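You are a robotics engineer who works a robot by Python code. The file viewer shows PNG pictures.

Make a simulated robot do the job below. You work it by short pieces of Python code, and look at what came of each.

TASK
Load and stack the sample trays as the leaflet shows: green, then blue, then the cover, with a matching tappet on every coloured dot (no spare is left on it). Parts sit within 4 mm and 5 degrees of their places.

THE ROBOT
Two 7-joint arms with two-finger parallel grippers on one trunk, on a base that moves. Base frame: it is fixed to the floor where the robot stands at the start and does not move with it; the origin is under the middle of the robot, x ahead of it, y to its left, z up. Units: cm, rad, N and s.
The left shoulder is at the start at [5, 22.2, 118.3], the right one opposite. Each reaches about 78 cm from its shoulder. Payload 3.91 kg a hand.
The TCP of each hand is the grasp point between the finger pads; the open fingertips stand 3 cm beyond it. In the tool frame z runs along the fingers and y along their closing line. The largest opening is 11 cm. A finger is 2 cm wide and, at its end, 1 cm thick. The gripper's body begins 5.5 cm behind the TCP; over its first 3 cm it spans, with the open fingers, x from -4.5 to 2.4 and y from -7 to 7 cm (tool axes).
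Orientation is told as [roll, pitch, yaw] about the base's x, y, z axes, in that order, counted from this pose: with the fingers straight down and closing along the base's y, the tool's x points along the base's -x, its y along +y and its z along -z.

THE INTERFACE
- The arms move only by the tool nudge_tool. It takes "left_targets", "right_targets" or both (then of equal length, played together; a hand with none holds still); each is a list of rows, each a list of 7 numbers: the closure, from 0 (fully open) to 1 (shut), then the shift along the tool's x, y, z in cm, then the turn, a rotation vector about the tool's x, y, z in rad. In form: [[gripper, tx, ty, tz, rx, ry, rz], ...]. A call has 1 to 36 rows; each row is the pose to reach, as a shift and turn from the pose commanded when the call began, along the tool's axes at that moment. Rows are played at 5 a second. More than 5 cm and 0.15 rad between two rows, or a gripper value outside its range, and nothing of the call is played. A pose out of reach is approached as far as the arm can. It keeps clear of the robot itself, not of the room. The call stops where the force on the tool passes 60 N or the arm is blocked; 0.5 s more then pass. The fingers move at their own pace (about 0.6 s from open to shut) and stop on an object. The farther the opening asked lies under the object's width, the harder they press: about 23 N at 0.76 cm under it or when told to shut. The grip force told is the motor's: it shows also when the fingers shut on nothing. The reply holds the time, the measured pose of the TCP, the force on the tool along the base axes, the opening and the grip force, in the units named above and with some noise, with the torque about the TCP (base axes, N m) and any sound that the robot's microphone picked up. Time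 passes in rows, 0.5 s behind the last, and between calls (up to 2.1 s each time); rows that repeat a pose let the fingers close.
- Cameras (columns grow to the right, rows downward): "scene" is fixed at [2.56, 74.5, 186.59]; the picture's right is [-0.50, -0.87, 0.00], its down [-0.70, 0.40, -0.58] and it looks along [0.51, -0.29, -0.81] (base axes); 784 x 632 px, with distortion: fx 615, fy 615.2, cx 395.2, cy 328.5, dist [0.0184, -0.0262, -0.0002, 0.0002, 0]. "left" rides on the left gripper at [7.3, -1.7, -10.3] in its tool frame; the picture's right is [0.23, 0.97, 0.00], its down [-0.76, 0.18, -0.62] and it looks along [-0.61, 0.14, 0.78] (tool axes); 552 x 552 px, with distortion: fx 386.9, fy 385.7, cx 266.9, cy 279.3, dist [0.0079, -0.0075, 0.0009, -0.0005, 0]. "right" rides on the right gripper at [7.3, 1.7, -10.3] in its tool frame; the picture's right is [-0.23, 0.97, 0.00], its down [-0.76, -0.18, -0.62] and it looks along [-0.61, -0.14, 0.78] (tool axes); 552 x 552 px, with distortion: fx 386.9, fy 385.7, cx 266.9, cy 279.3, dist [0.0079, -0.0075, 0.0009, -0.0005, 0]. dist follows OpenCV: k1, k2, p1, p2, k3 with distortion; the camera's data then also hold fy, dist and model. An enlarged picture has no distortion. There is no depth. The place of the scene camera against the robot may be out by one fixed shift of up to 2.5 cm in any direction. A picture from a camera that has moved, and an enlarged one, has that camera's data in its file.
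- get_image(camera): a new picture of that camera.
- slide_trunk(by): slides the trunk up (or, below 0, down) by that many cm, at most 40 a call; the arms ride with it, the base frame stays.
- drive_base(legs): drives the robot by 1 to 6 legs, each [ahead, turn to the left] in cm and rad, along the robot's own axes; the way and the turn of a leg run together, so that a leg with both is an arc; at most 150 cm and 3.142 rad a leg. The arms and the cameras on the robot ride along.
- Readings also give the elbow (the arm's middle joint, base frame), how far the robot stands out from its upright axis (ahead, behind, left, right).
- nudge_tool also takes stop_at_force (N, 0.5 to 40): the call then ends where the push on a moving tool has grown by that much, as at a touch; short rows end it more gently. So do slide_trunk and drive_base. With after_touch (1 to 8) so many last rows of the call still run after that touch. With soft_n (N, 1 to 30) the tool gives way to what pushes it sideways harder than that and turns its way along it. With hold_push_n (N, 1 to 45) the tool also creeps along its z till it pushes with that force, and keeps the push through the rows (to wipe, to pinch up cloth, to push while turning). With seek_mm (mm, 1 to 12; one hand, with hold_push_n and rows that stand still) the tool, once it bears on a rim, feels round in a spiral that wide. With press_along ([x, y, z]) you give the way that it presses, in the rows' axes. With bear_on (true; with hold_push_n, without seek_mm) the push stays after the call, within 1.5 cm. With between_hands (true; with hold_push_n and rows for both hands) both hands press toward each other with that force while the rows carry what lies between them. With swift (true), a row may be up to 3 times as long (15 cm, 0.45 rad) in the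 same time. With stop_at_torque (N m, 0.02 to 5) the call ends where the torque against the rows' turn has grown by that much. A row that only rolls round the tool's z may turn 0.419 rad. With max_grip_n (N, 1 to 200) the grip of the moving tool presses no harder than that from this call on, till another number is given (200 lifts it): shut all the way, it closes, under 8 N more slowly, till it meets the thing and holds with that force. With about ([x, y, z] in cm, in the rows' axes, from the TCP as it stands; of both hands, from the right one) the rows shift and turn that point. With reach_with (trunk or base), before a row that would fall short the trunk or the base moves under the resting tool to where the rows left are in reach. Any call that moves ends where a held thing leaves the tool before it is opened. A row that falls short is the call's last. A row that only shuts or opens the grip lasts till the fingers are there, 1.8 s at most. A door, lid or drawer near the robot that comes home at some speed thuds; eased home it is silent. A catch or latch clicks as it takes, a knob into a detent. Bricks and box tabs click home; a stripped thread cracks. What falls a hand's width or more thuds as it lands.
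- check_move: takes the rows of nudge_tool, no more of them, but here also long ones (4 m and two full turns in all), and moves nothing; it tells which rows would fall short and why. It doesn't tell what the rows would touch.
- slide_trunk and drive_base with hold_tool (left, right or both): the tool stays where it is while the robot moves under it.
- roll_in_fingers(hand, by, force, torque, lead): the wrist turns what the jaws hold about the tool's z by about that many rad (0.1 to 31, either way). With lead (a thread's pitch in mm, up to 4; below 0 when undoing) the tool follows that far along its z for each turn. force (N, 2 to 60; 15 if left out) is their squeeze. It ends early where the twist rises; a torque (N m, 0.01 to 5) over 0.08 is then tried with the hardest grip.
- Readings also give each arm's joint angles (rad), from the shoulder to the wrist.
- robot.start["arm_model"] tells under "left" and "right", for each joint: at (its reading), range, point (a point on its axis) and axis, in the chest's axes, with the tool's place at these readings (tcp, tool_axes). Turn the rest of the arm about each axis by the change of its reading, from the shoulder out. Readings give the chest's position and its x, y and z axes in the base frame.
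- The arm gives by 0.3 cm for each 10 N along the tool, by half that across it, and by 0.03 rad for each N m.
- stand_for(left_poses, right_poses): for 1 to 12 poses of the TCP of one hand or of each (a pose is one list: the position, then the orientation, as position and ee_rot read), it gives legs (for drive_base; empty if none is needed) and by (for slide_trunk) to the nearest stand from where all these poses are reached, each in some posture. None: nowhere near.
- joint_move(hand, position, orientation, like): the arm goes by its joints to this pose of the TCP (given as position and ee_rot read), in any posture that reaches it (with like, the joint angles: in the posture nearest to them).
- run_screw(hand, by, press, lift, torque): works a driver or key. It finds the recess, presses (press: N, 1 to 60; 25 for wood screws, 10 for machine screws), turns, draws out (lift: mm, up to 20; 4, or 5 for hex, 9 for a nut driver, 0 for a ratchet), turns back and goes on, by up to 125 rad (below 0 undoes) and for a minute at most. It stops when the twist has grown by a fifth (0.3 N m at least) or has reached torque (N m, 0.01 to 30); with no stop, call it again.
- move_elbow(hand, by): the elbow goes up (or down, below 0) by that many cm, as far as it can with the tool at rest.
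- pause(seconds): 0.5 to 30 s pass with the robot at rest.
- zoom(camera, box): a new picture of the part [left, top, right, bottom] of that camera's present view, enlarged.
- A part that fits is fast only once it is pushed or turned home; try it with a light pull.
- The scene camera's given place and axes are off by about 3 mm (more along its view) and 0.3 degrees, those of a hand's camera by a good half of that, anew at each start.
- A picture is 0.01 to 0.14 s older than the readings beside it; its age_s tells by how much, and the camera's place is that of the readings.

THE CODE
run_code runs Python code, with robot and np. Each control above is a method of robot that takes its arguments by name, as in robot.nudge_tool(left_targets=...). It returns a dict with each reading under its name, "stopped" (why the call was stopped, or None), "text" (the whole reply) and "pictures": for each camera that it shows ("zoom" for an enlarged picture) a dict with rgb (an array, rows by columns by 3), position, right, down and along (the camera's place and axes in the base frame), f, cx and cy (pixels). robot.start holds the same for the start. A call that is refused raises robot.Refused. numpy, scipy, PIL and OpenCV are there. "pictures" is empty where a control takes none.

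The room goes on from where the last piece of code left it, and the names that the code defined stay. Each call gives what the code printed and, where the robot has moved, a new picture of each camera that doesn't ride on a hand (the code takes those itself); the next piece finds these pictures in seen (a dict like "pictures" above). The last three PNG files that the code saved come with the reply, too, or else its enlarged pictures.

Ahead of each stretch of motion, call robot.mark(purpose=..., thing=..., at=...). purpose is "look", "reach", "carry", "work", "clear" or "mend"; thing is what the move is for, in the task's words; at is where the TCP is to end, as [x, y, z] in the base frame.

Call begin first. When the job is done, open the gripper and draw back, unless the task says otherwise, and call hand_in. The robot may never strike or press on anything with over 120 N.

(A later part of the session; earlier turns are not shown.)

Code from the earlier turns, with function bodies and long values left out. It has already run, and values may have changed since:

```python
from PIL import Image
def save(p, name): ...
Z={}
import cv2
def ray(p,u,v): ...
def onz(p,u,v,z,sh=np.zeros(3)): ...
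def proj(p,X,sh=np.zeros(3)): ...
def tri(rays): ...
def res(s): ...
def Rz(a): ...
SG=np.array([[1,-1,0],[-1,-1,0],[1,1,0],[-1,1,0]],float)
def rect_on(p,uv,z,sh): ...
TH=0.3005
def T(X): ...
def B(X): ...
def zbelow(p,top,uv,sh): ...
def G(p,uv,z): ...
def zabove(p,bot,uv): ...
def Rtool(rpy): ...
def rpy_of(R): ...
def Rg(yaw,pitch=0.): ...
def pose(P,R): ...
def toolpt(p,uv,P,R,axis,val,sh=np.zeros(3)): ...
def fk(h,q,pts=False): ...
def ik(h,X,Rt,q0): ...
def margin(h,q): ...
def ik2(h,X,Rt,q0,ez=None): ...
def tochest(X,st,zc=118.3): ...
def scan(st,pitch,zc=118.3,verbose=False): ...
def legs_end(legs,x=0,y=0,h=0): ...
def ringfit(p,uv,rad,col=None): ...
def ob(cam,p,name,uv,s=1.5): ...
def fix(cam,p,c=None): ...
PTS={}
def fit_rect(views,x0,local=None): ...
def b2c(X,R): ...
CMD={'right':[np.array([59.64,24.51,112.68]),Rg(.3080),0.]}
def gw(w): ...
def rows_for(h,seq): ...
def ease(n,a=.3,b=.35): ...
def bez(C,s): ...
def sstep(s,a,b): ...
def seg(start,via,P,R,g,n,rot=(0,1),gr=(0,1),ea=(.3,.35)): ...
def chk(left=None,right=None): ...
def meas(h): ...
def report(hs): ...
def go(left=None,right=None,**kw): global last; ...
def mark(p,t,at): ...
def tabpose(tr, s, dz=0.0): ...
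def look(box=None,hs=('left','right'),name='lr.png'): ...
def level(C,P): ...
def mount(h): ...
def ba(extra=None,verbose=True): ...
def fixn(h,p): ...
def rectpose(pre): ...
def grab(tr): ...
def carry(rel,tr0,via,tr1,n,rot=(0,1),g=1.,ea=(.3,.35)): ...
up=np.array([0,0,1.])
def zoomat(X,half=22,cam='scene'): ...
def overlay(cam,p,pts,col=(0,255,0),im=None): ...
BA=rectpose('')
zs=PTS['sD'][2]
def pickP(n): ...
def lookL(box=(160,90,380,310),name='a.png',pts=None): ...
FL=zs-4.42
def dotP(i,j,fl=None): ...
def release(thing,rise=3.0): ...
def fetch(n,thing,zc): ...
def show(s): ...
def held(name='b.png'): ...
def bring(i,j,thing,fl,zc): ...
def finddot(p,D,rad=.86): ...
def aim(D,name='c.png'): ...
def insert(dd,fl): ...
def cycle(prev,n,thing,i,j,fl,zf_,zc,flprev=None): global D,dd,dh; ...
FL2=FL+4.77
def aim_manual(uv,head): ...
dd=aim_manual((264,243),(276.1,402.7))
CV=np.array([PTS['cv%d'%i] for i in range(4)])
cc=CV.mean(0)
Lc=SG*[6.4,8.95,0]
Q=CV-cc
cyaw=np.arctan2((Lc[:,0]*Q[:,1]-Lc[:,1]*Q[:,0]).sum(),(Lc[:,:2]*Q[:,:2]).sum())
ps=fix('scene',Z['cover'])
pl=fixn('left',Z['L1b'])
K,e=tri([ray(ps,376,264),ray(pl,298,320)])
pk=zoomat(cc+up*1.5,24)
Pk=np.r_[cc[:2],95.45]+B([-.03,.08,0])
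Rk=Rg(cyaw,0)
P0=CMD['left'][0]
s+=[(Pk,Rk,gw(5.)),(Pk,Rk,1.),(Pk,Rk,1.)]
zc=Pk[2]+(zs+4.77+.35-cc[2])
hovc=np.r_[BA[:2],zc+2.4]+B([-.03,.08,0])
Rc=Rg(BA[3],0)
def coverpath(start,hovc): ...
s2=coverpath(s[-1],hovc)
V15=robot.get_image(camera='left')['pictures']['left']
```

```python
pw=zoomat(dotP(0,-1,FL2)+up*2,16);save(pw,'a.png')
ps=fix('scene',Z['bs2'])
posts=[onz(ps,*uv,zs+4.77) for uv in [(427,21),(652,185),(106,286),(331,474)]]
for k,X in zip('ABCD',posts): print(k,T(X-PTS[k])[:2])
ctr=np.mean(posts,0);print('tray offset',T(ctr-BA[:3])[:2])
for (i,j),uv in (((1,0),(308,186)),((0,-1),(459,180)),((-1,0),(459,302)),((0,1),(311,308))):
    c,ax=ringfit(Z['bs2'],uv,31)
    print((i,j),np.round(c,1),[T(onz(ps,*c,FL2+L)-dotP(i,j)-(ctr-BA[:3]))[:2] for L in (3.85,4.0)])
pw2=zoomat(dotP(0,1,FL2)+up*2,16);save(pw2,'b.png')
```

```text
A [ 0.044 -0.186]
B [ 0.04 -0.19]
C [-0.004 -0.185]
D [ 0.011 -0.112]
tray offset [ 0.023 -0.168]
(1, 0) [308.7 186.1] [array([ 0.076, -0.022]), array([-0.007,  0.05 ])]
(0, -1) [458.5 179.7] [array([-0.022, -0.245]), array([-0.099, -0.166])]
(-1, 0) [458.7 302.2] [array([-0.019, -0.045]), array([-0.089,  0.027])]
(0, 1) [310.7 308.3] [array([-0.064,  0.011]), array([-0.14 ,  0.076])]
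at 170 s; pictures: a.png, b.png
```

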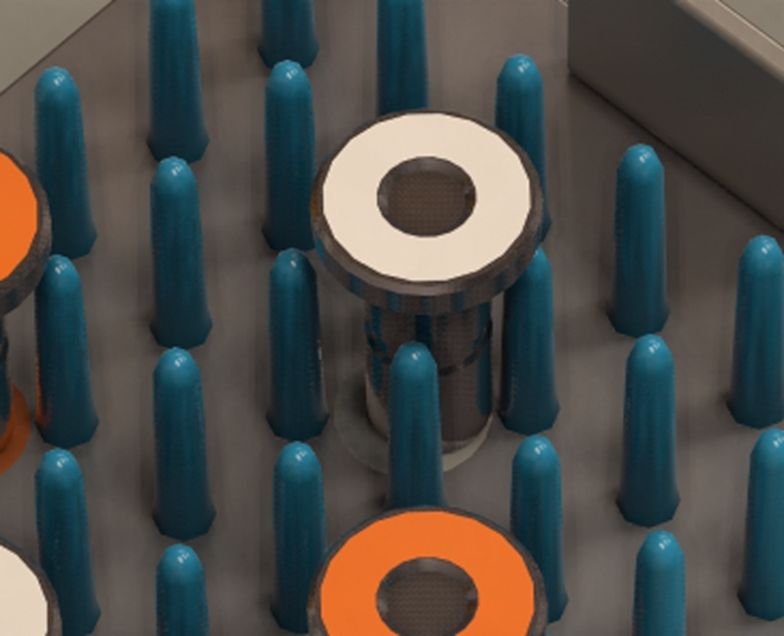

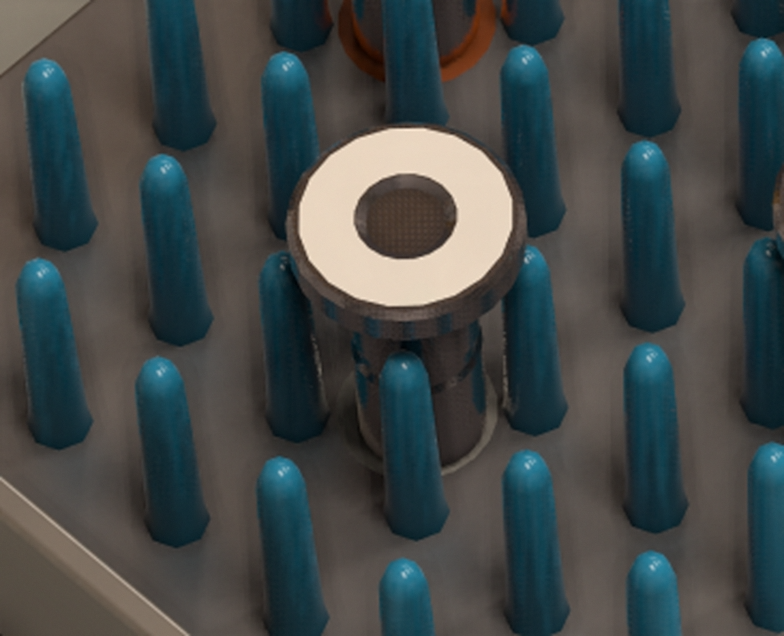

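```python
Z['bs3']=robot.zoom(camera='scene',box=[290,270,460,440])['pictures']['zoom']
def shift(a,b,uv,h=14):
    u,v=uv;A=cv2.cvtColor(a['rgb'],cv2.COLOR_RGB2GRAY).astype(np.float32);Bm=cv2.cvtColor(b['rgb'],cv2.COLOR_RGB2GRAY).astype(np.float32)
    t=cv2.resize(A[v-h:v+h,u-h:u+h],None,fx=4,fy=4,interpolation=cv2.INTER_CUBIC);s_=cv2.resize(Bm[v-h-8:v+h+8,u-h-8:u+h+8],None,fx=4,fy=4,interpolation=cv2.INTER_CUBIC)
    m=cv2.matchTemplate(s_,t,cv2.TM_CCOEFF_NORMED);_,mx,_,loc=cv2.minMaxLoc(m);return np.array(loc)/4-8,round(mx,2)
ps=fix('scene',Z['bs3'])
for n,uv,z in (('screw b',(651,345),91),('screw c',(121,430),91),('blue A',(417,78),102.6),('blue C',(162,288),102.6),('blue D',(342,438),102.6),('blue corner',(348,510),98.2),('green D corner',(354,562),93.5),('green B corner',(610,320),93.5),('green C corner',(160,400),93.5)):
    d,mx=shift(Z['bs'],Z['bs3'],uv);print(n,d,mx,T(onz(ps,*(np.array(uv)+d),z)-onz(ps,*uv,z))[:2])
Image.fromarray(overlay('scene',Z['bs3'],[PTS['b'],PTS['c']]+[np.r_[BA[:2],z]+Rz(BA[3])@[6.43*a,8.95*b,0] for a in (1,-1) for b in (1,-1) for z in (FL,FL2)])).save('a.png')
```

```text
screw b [0. 0.] 1.0 [0. 0.]
screw c [0. 0.] 1.0 [0. 0.]
blue A [ 3.75 -2.25] 0.82 [-0.033 -0.213]
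blue C [ 3. -3.] 0.76 [ 0.021 -0.193]
blue D [ 2.5  -3.25] 0.89 [ 0.034 -0.179]
blue corner [ 2.25 -3.  ] 0.92 [ 0.032 -0.167]
green D corner [0. 0.] 1.0 [0. 0.]
green B corner [0. 0.] 1.0 [0. 0.]
green C corner [0. 0.] 0.99 [0. 0.]
at 170 s; pictures: a.png
```

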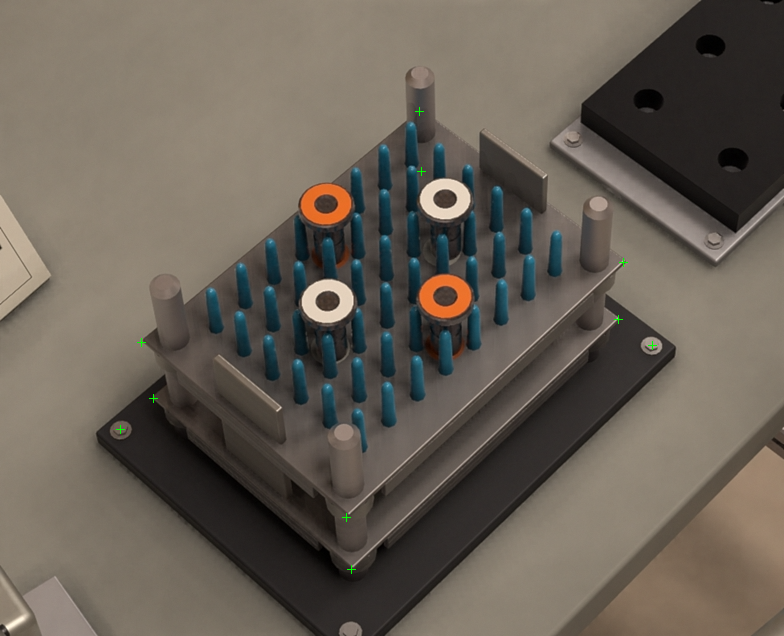

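```python
hovc=np.r_[BA[:2],zc+2.4]+B([0,.19-.14,0])
s2=coverpath(CMD['left'],hovc)
mark('carry','cover',hovc-up*2.4)
go(s2)
V16=robot.get_image(camera='left')['pictures']['left']
ztop=CMD['left'][0][2]-(Pk[2]-cc[2])
def corners(z,off=(0,0)): return [np.r_[BA[:2],z]+Rz(BA[3])@[6.43*a+off[0],8.955*b+off[1],0] for a,b,_ in SG]
Image.fromarray(overlay('left',V16,corners(ztop))).save('a.png')
Z['h3']=robot.zoom(camera='scene',box=[290,270,460,440])['pictures']['zoom']
Image.fromarray(overlay('scene',Z['h3'],corners(ztop))).save('b.png');print(proj(fix('scene',Z['h3']),np.array(corners(ztop))))
```

```text
left T [ 66.7    29.802 109.81 ] err [-0.051  0.002 -0.01 ] rot err [ 0.001  0.003 -0.005] F [ 0.1  0.3 -2.3] tq [-0.05 -0.04 -0.03] open 3.16 22.8 q [ 1.68  0.99 -1.34  2.07  1.78 -1.82  1.11]
t 175.1 chest [26.47, 16.19, 118.79] stopped None ["left joints allow a turn about the tool's z of: [4.014, -1.92]"]
[[415.968  12.438]
 [631.83  166.969]
 [120.843 249.913]
 [338.159 430.639]]
at 175 s; pictures: scene, a.png, b.png
```

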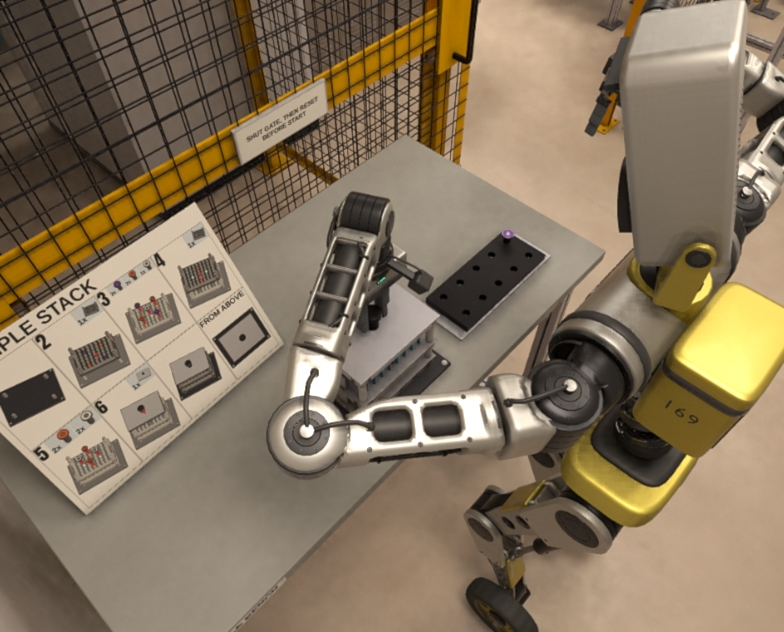

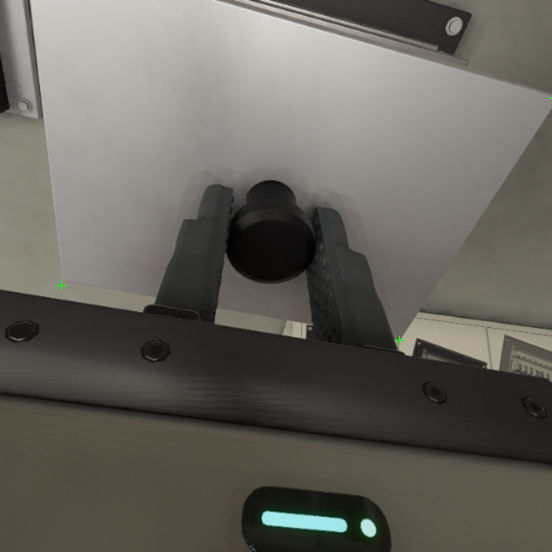

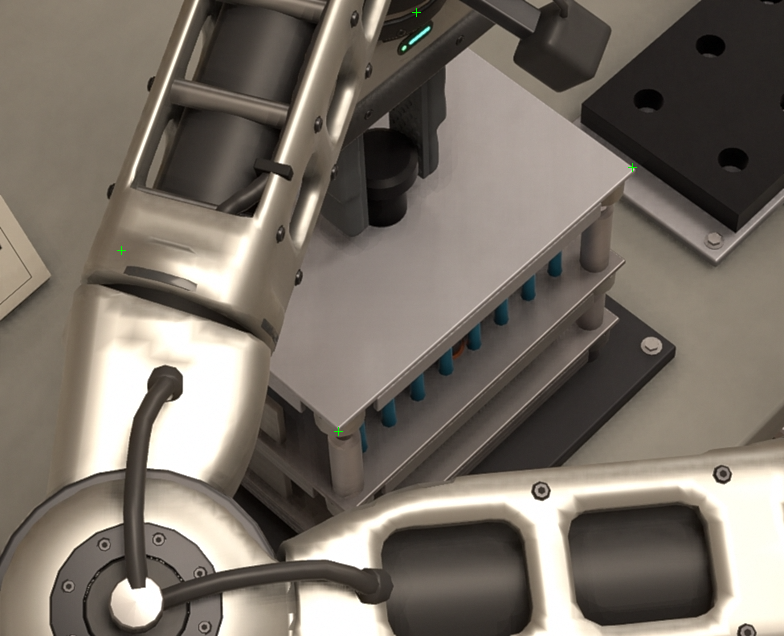

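```python
C_=corners(ztop)
pB=zoomat(C_[1]-up*2,20);pD=zoomat(C_[3]-up*2,20)
for p,n,i in ((pB,'a.png',1),(pD,'b.png',3)):
    Image.fromarray(overlay('scene',p,[C_[i],posts[i]])).save(n);print(proj(fix('scene',p),np.array([C_[i],posts[i]])))
```

```text
[[408.316 204.356]
 [270.446 352.792]]
[[386.714 225.77 ]
 [408.697 233.295]]
at 175 s; pictures: a.png, b.png
```

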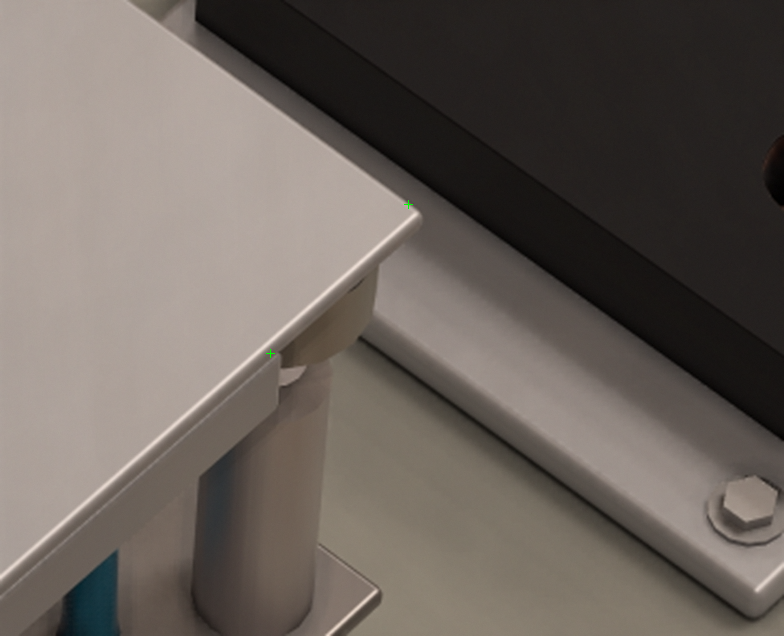

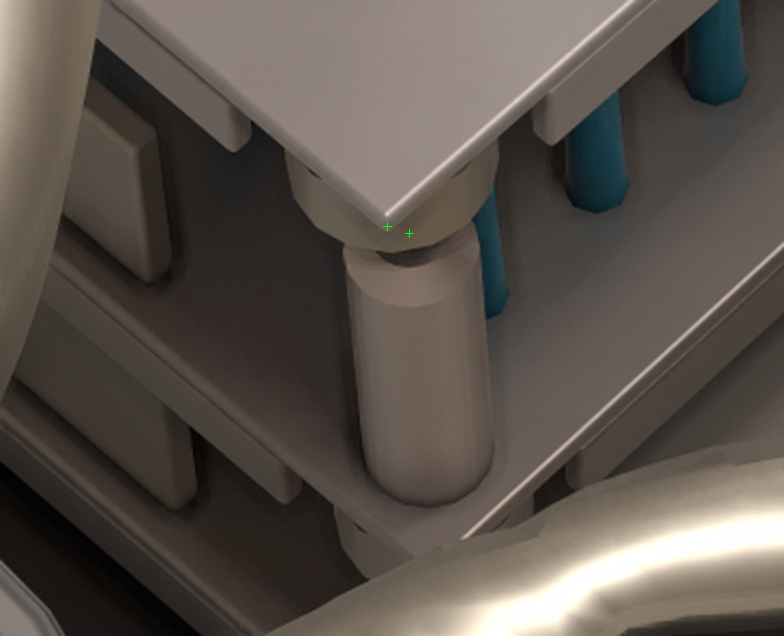

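```python
P0=CMD['left'][0];Rc2=Rg(BA[3]+.011,0)
P1=P0+B([.05,0,-1.95]);P2=P1+B([0,.34,-.1])
s=seg(CMD['left'],[P1+up*1.8,P1+up*1.5],P1,Rc2,1.,5,rot=(0,.35),ea=(.2,.4));s+=seg(s[-1],[],P2,Rc2,1.,3,ea=(.3,.3))
go(s,stop_at_force=9)
Z['bs4']=robot.zoom(camera='scene',box=[290,270,460,440])['pictures']['zoom'];save(Z['bs4'],'a.png')
pB2=zoomat(C_[1]-up*2,20);save(pB2,'b.png')
ps=fix('scene',pB2);d,mx=shift(pB,pB2,(366,596),16);print('blue corner B',d,mx)
def shift2(a,b,uv,h=16,m_=30):
    u,v=uv;A=cv2.cvtColor(a['rgb'],cv2.COLOR_RGB2GRAY).astype(np.float32);Bm=cv2.copyMakeBorder(cv2.cvtColor(b['rgb'],cv2.COLOR_RGB2GRAY).astype(np.float32),m_,m_,m_,m_,cv2.BORDER_REPLICATE)
    m=cv2.matchTemplate(Bm[v-h:v+h+2*m_,u-h:u+h+2*m_],A[v-h:v+h,u-h:u+h],cv2.TM_CCOEFF_NORMED);_,mx,_,loc=cv2.minMaxLoc(m);return np.array(loc)-m_,round(mx,2)
d,mx=shift2(pB,pB2,(366,596),22);print(d,mx,T(onz(ps,*(np.array([366,596])+d),FL2)-onz(ps,366,596,FL2)))
ps=fix('scene',Z['bs4'])
for n,uv,z in (('blue B corner',(614,264),98.2),('green B corner',(610,320),93.5)):
    d,mx=shift(Z['bs'],Z['bs4'],uv,10);print(n,d,mx,T(onz(ps,*(np.array(uv)+d),z)-onz(ps,*uv,z))[:2])
```

```text
left T [ 66.807  29.979 107.85 ] err [ 0.006 -0.162  0.08 ] rot err [-0.005  0.001 -0.001] F [ 0.8 -3.   1.6] tq [-0.14 -0.05 -0.09] open 3.12 23.3 q [ 1.63  1.01 -1.36  2.09  1.74 -1.78  1.11]
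t 177.2 chest [26.46, 16.13, 118.79] stopped None ["left joints allow a turn about the tool's z of: [4.014, -1.92]"]
blue corner B [-8.   2.5] 1.0
[-8  3] 0.99 [0.038 0.091 0.   ]
blue B corner [ 0.75 -1.  ] 0.97 [ 0.011 -0.065]
green B corner [0. 0.] 1.0 [0. 0.]
at 177 s; pictures: scene, a.png, b.png
```

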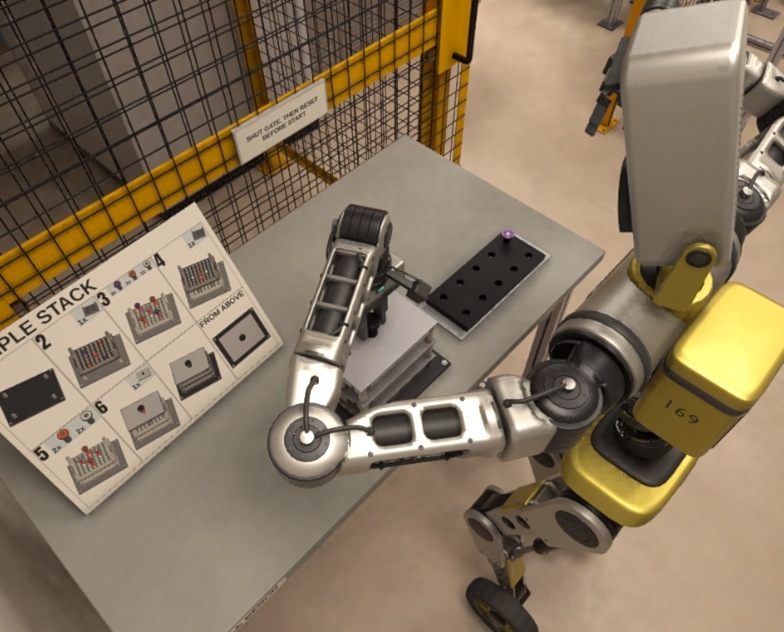

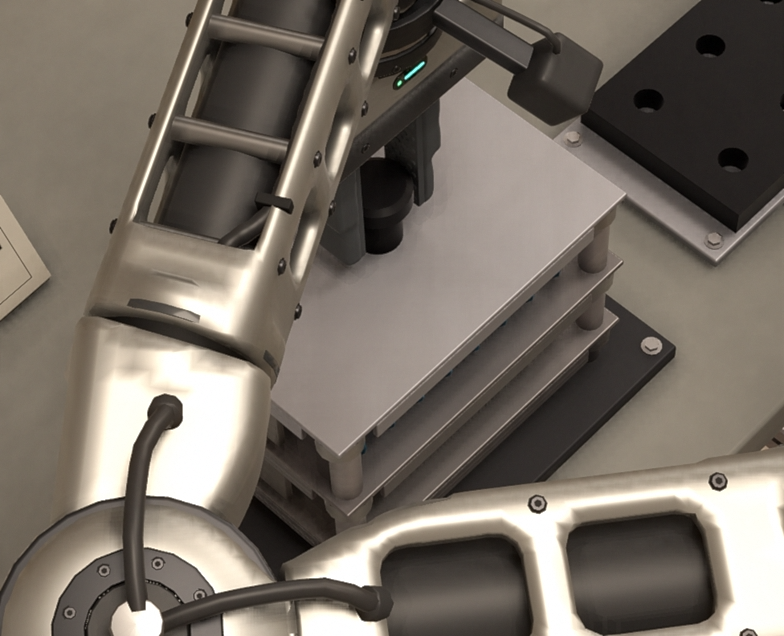

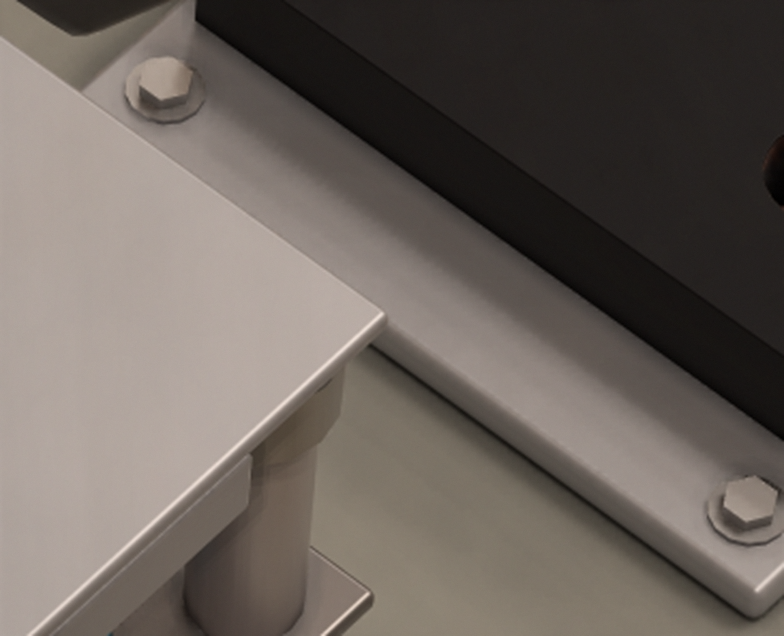

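```python
P3=P2+B([0,-.2,0]);P4=P3-up*.65
s=[(P3,Rc2,1.),(P3-up*.2,Rc2,1.),(P3-up*.42,Rc2,1.),(P4,Rc2,1.)]
go(s,stop_at_force=5)
CMD['left'][0][:2]=P3[:2]
zt_=zs+4.77+.35
Z['h5']=robot.zoom(camera='scene',box=[290,270,460,440])['pictures']['zoom']
Image.fromarray(overlay('scene',Z['h5'],corners(zt_))).save('a.png')
pB3=zoomat(C_[1]-up*2,20);Image.fromarray(overlay('scene',pB3,[corners(zt_)[1]])).save('b.png')
```

```text
left T [ 66.671  29.843 107.19 ] err [-0.13  -0.098  0.07 ] rot err [-0.003  0.003  0.001] F [-0.6 -0.2  1.4] tq [-0.41  0.01 -0.16] open 3.12 22.6 q [ 1.62  1.01 -1.36  2.1   1.73 -1.77  1.11]
t 178.3 chest [26.44, 16.18, 118.79] stopped None ["left joints allow a turn about the tool's z of: [4.014, -1.92]"]
at 178 s; pictures: scene, a.png, b.png
```

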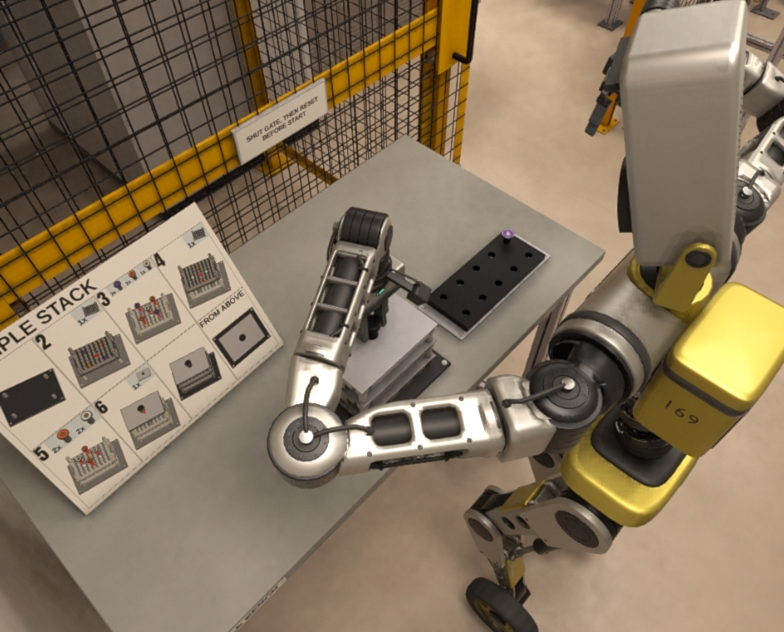

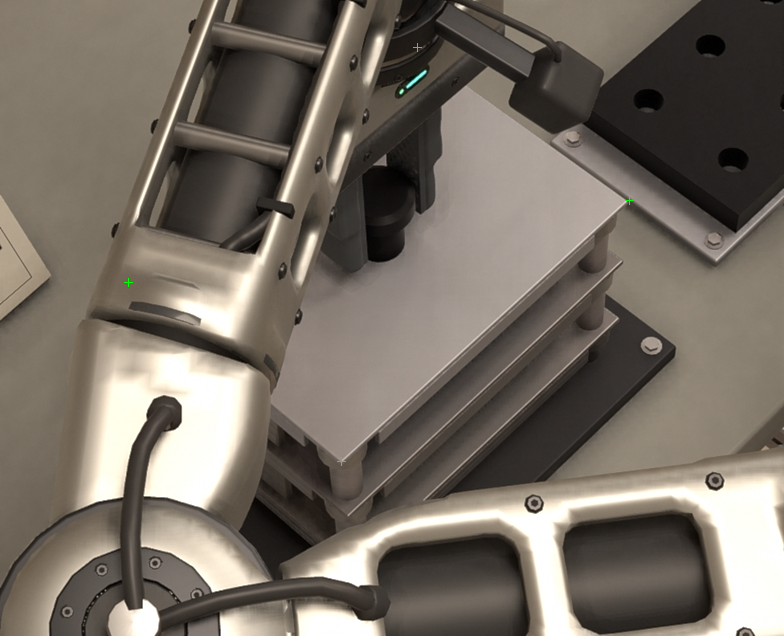

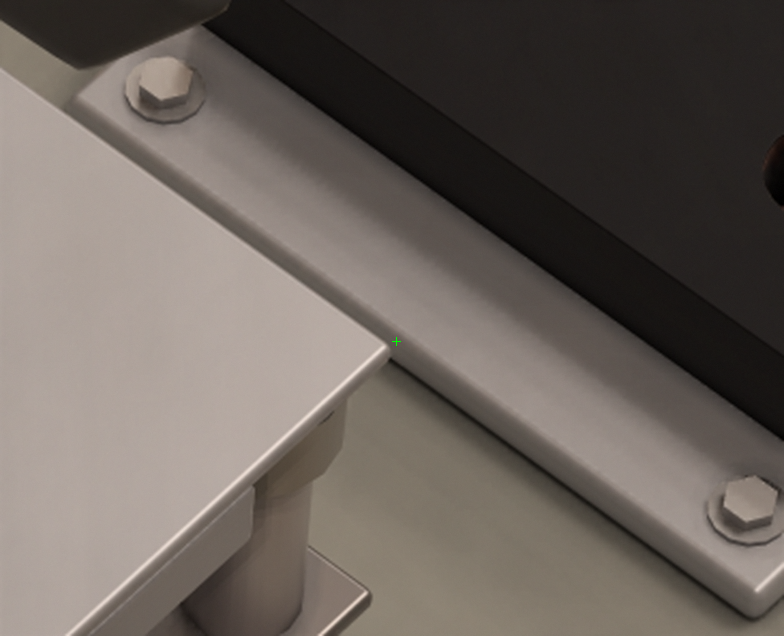

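```python
P,R,_=CMD['left'];end=B([61,58,114])
mark('clear','cover',end)
s=[(P,R,gw(4.6)),(P,R,gw(4.6))];s+=seg(s[-1],[P+up*5,P+up*8,B([65,40,116])],end,Rg(TH,0),0.,15,gr=(.1,.7),ea=(.3,.3))
t=robot.check_move(left_targets=rows_for('left',s))['text'];print(t);show(s)
if 'every row' in t: go(s)
Z['f1']=robot.zoom(camera='scene',box=[290,270,460,440])['pictures']['zoom']
Image.fromarray(overlay('scene',Z['f1'],corners(zt_)+corners(FL2)[1:]+corners(FL)[1:])).save('a.png')
Z['f2']=robot.zoom(camera='scene',box=[305,340,425,440])['pictures']['zoom'];save(Z['f2'],'b.png')
save(robot.get_image(camera='left')['pictures']['left'],'c.png')
```

```text
left hand would fall short: row 15, 16, 17 (row 15: joint 1, 6 at its end (1 is at the shoulder); short by 2.0 cm and 0.0 rad; another posture of the arm reaches the last pose; with reach_with the robot looks for a place from which the rows are in reach)
[[66.8, 29.9, 107.1], [66.8, 29.9, 107.1], [66.8, 29.9, 108.0], [66.8, 30.0, 109.7], [66.6, 30.8, 111.8], [66.3, 32.7, 113.4], [65.8, 35.2, 114.3], [65.3, 37.8, 114.7], [64.8, 40.4, 114.9], [64.2, 43.0, 115.0], [63.7, 45.6, 114.9], [63.1, 48.2, 114.8], [62.6, 50.8, 114.7], [62.0, 53.3, 114.5], [61.5, 55.5, 114.3], [61.2, 57.2, 114.1], [61.0, 58.0, 114.0]]
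at 178 s; pictures: scene, a.png, b.png, c.png
```

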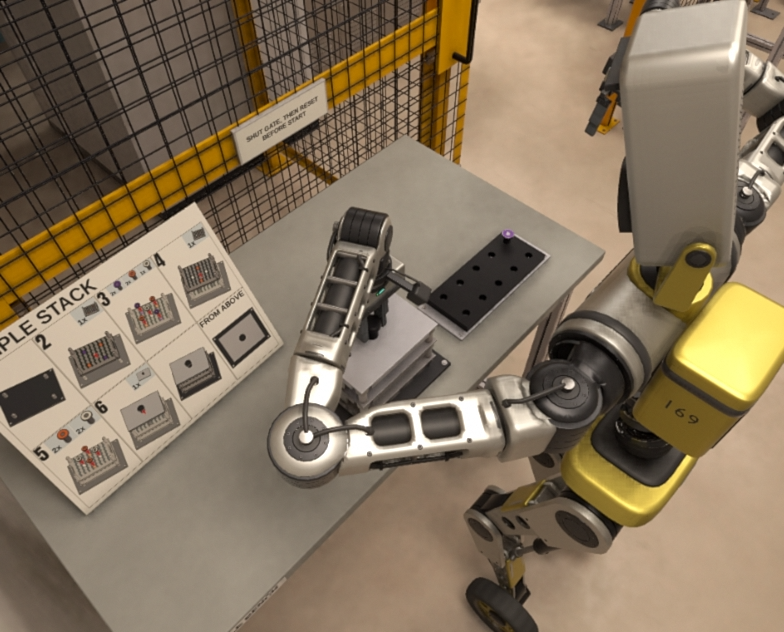

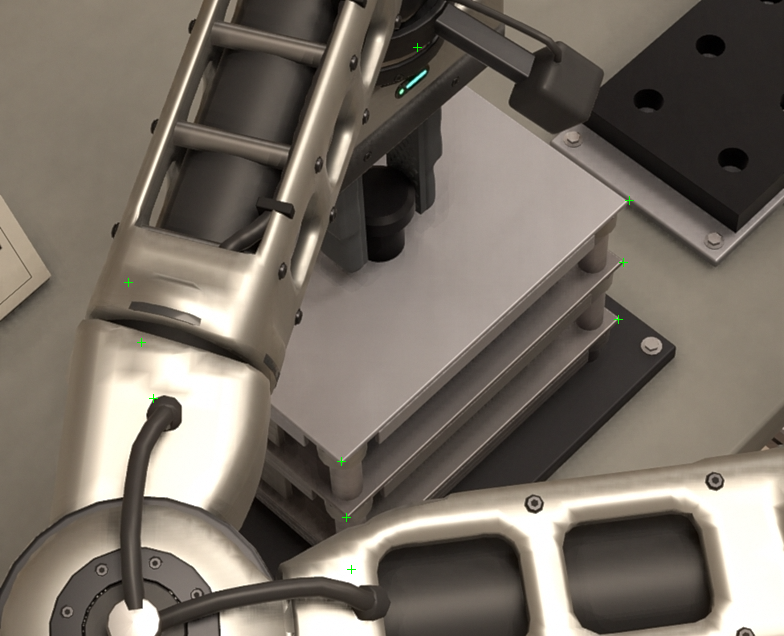

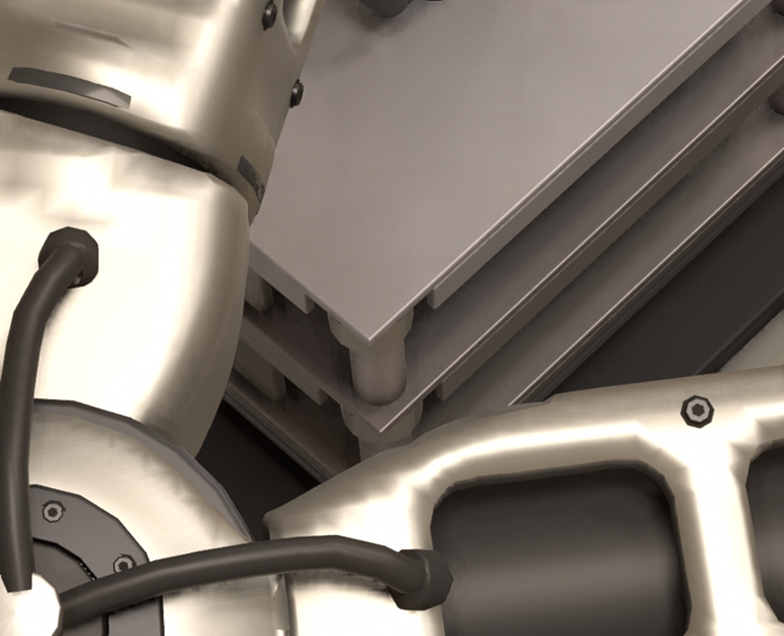

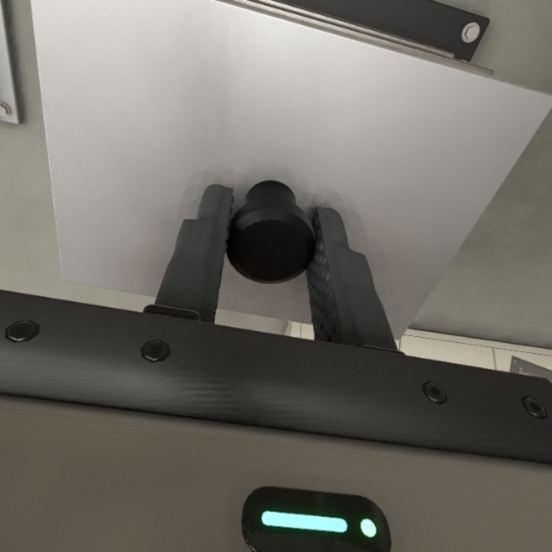

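```python
end=B([67,54,111.5])
s=[(P,R,gw(4.6)),(P,R,gw(4.6))];s+=seg(s[-1],[P+up*5,P+up*7,B([67,38,114.5])],end,R,0.,14,gr=(.15,.7),ea=(.3,.3))
t=robot.check_move(left_targets=rows_for('left',s))['text'];print(t);show(s)
if 'every row' in t:
    mark('clear','cover',end);go(s)
    Z['f1']=robot.zoom(camera='scene',box=[290,270,460,440])['pictures']['zoom']
    Image.fromarray(overlay('scene',Z['f1'],corners(zt_)+corners(FL2)[1:]+corners(FL)[1:])).save('a.png')
    Z['f2']=robot.zoom(camera='scene',box=[305,340,425,440])['pictures']['zoom'];save(Z['f2'],'b.png')
    save(robot.get_image(camera='left')['pictures']['left'],'c.png')
```

```text
every row is in reach
[[66.8, 29.9, 107.1], [66.8, 29.9, 107.1], [66.8, 29.9, 107.9], [66.8, 30.0, 109.5], [66.8, 30.7, 111.6], [66.9, 32.7, 112.9], [66.9, 35.0, 113.4], [66.9, 37.5, 113.5], [66.9, 39.9, 113.4], [67.0, 42.3, 113.2], [67.0, 44.7, 113.0], [67.0, 47.1, 112.6], [67.0, 49.5, 112.3], [67.0, 51.6, 111.9], [67.0, 53.2, 111.6], [67.0, 54.0, 111.5]]
left T [ 66.942  53.995 111.54 ] err [-0.058 -0.005  0.04 ] rot err [-0.004  0.001 -0.003] F [-0.3 -0.9 -0.2] tq [ 0.   -0.03 -0.03] open 10.97 0.0 q [ 1.65  1.44 -1.27  1.69  1.64 -1.95  0.28]
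t 182.6 chest [26.46, 16.17, 118.73] stopped None ["left joints allow a turn about the tool's z of: [3.142, -2.618]"]
at 183 s; pictures: scene, a.png, b.png, c.png
```

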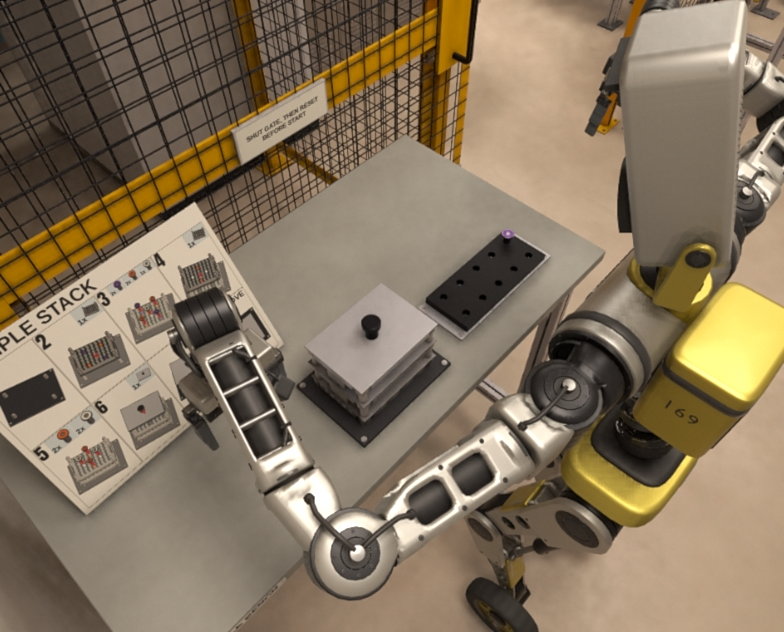

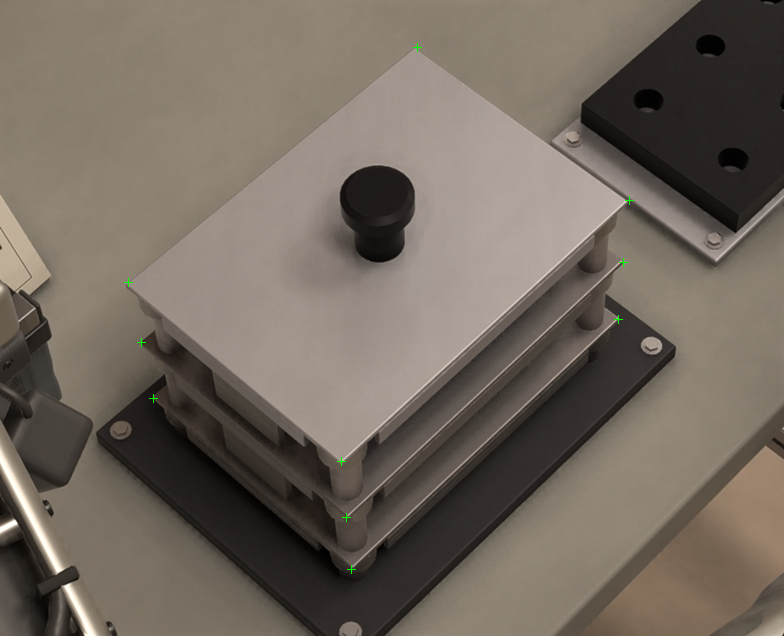

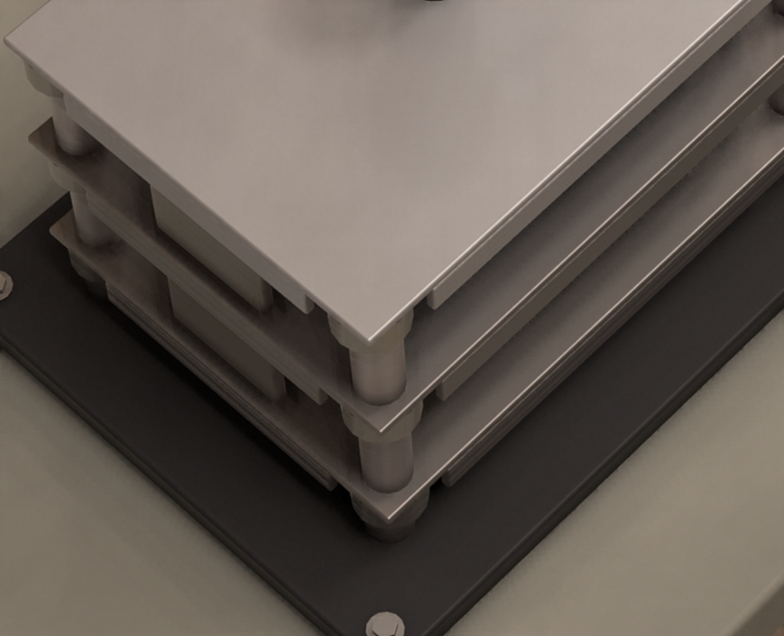

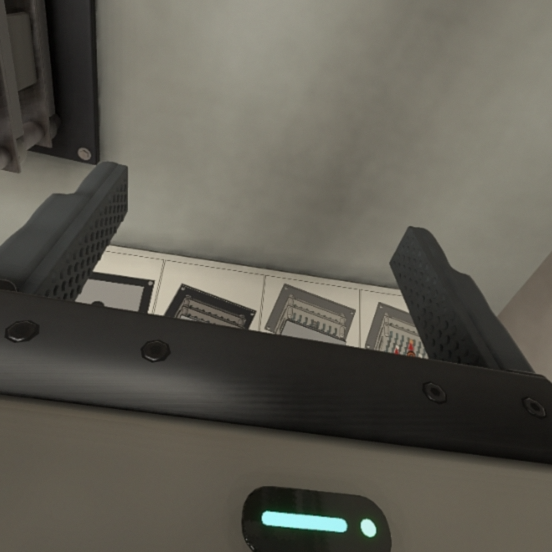

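Request:
hand_in()

```text
Handed in.
```

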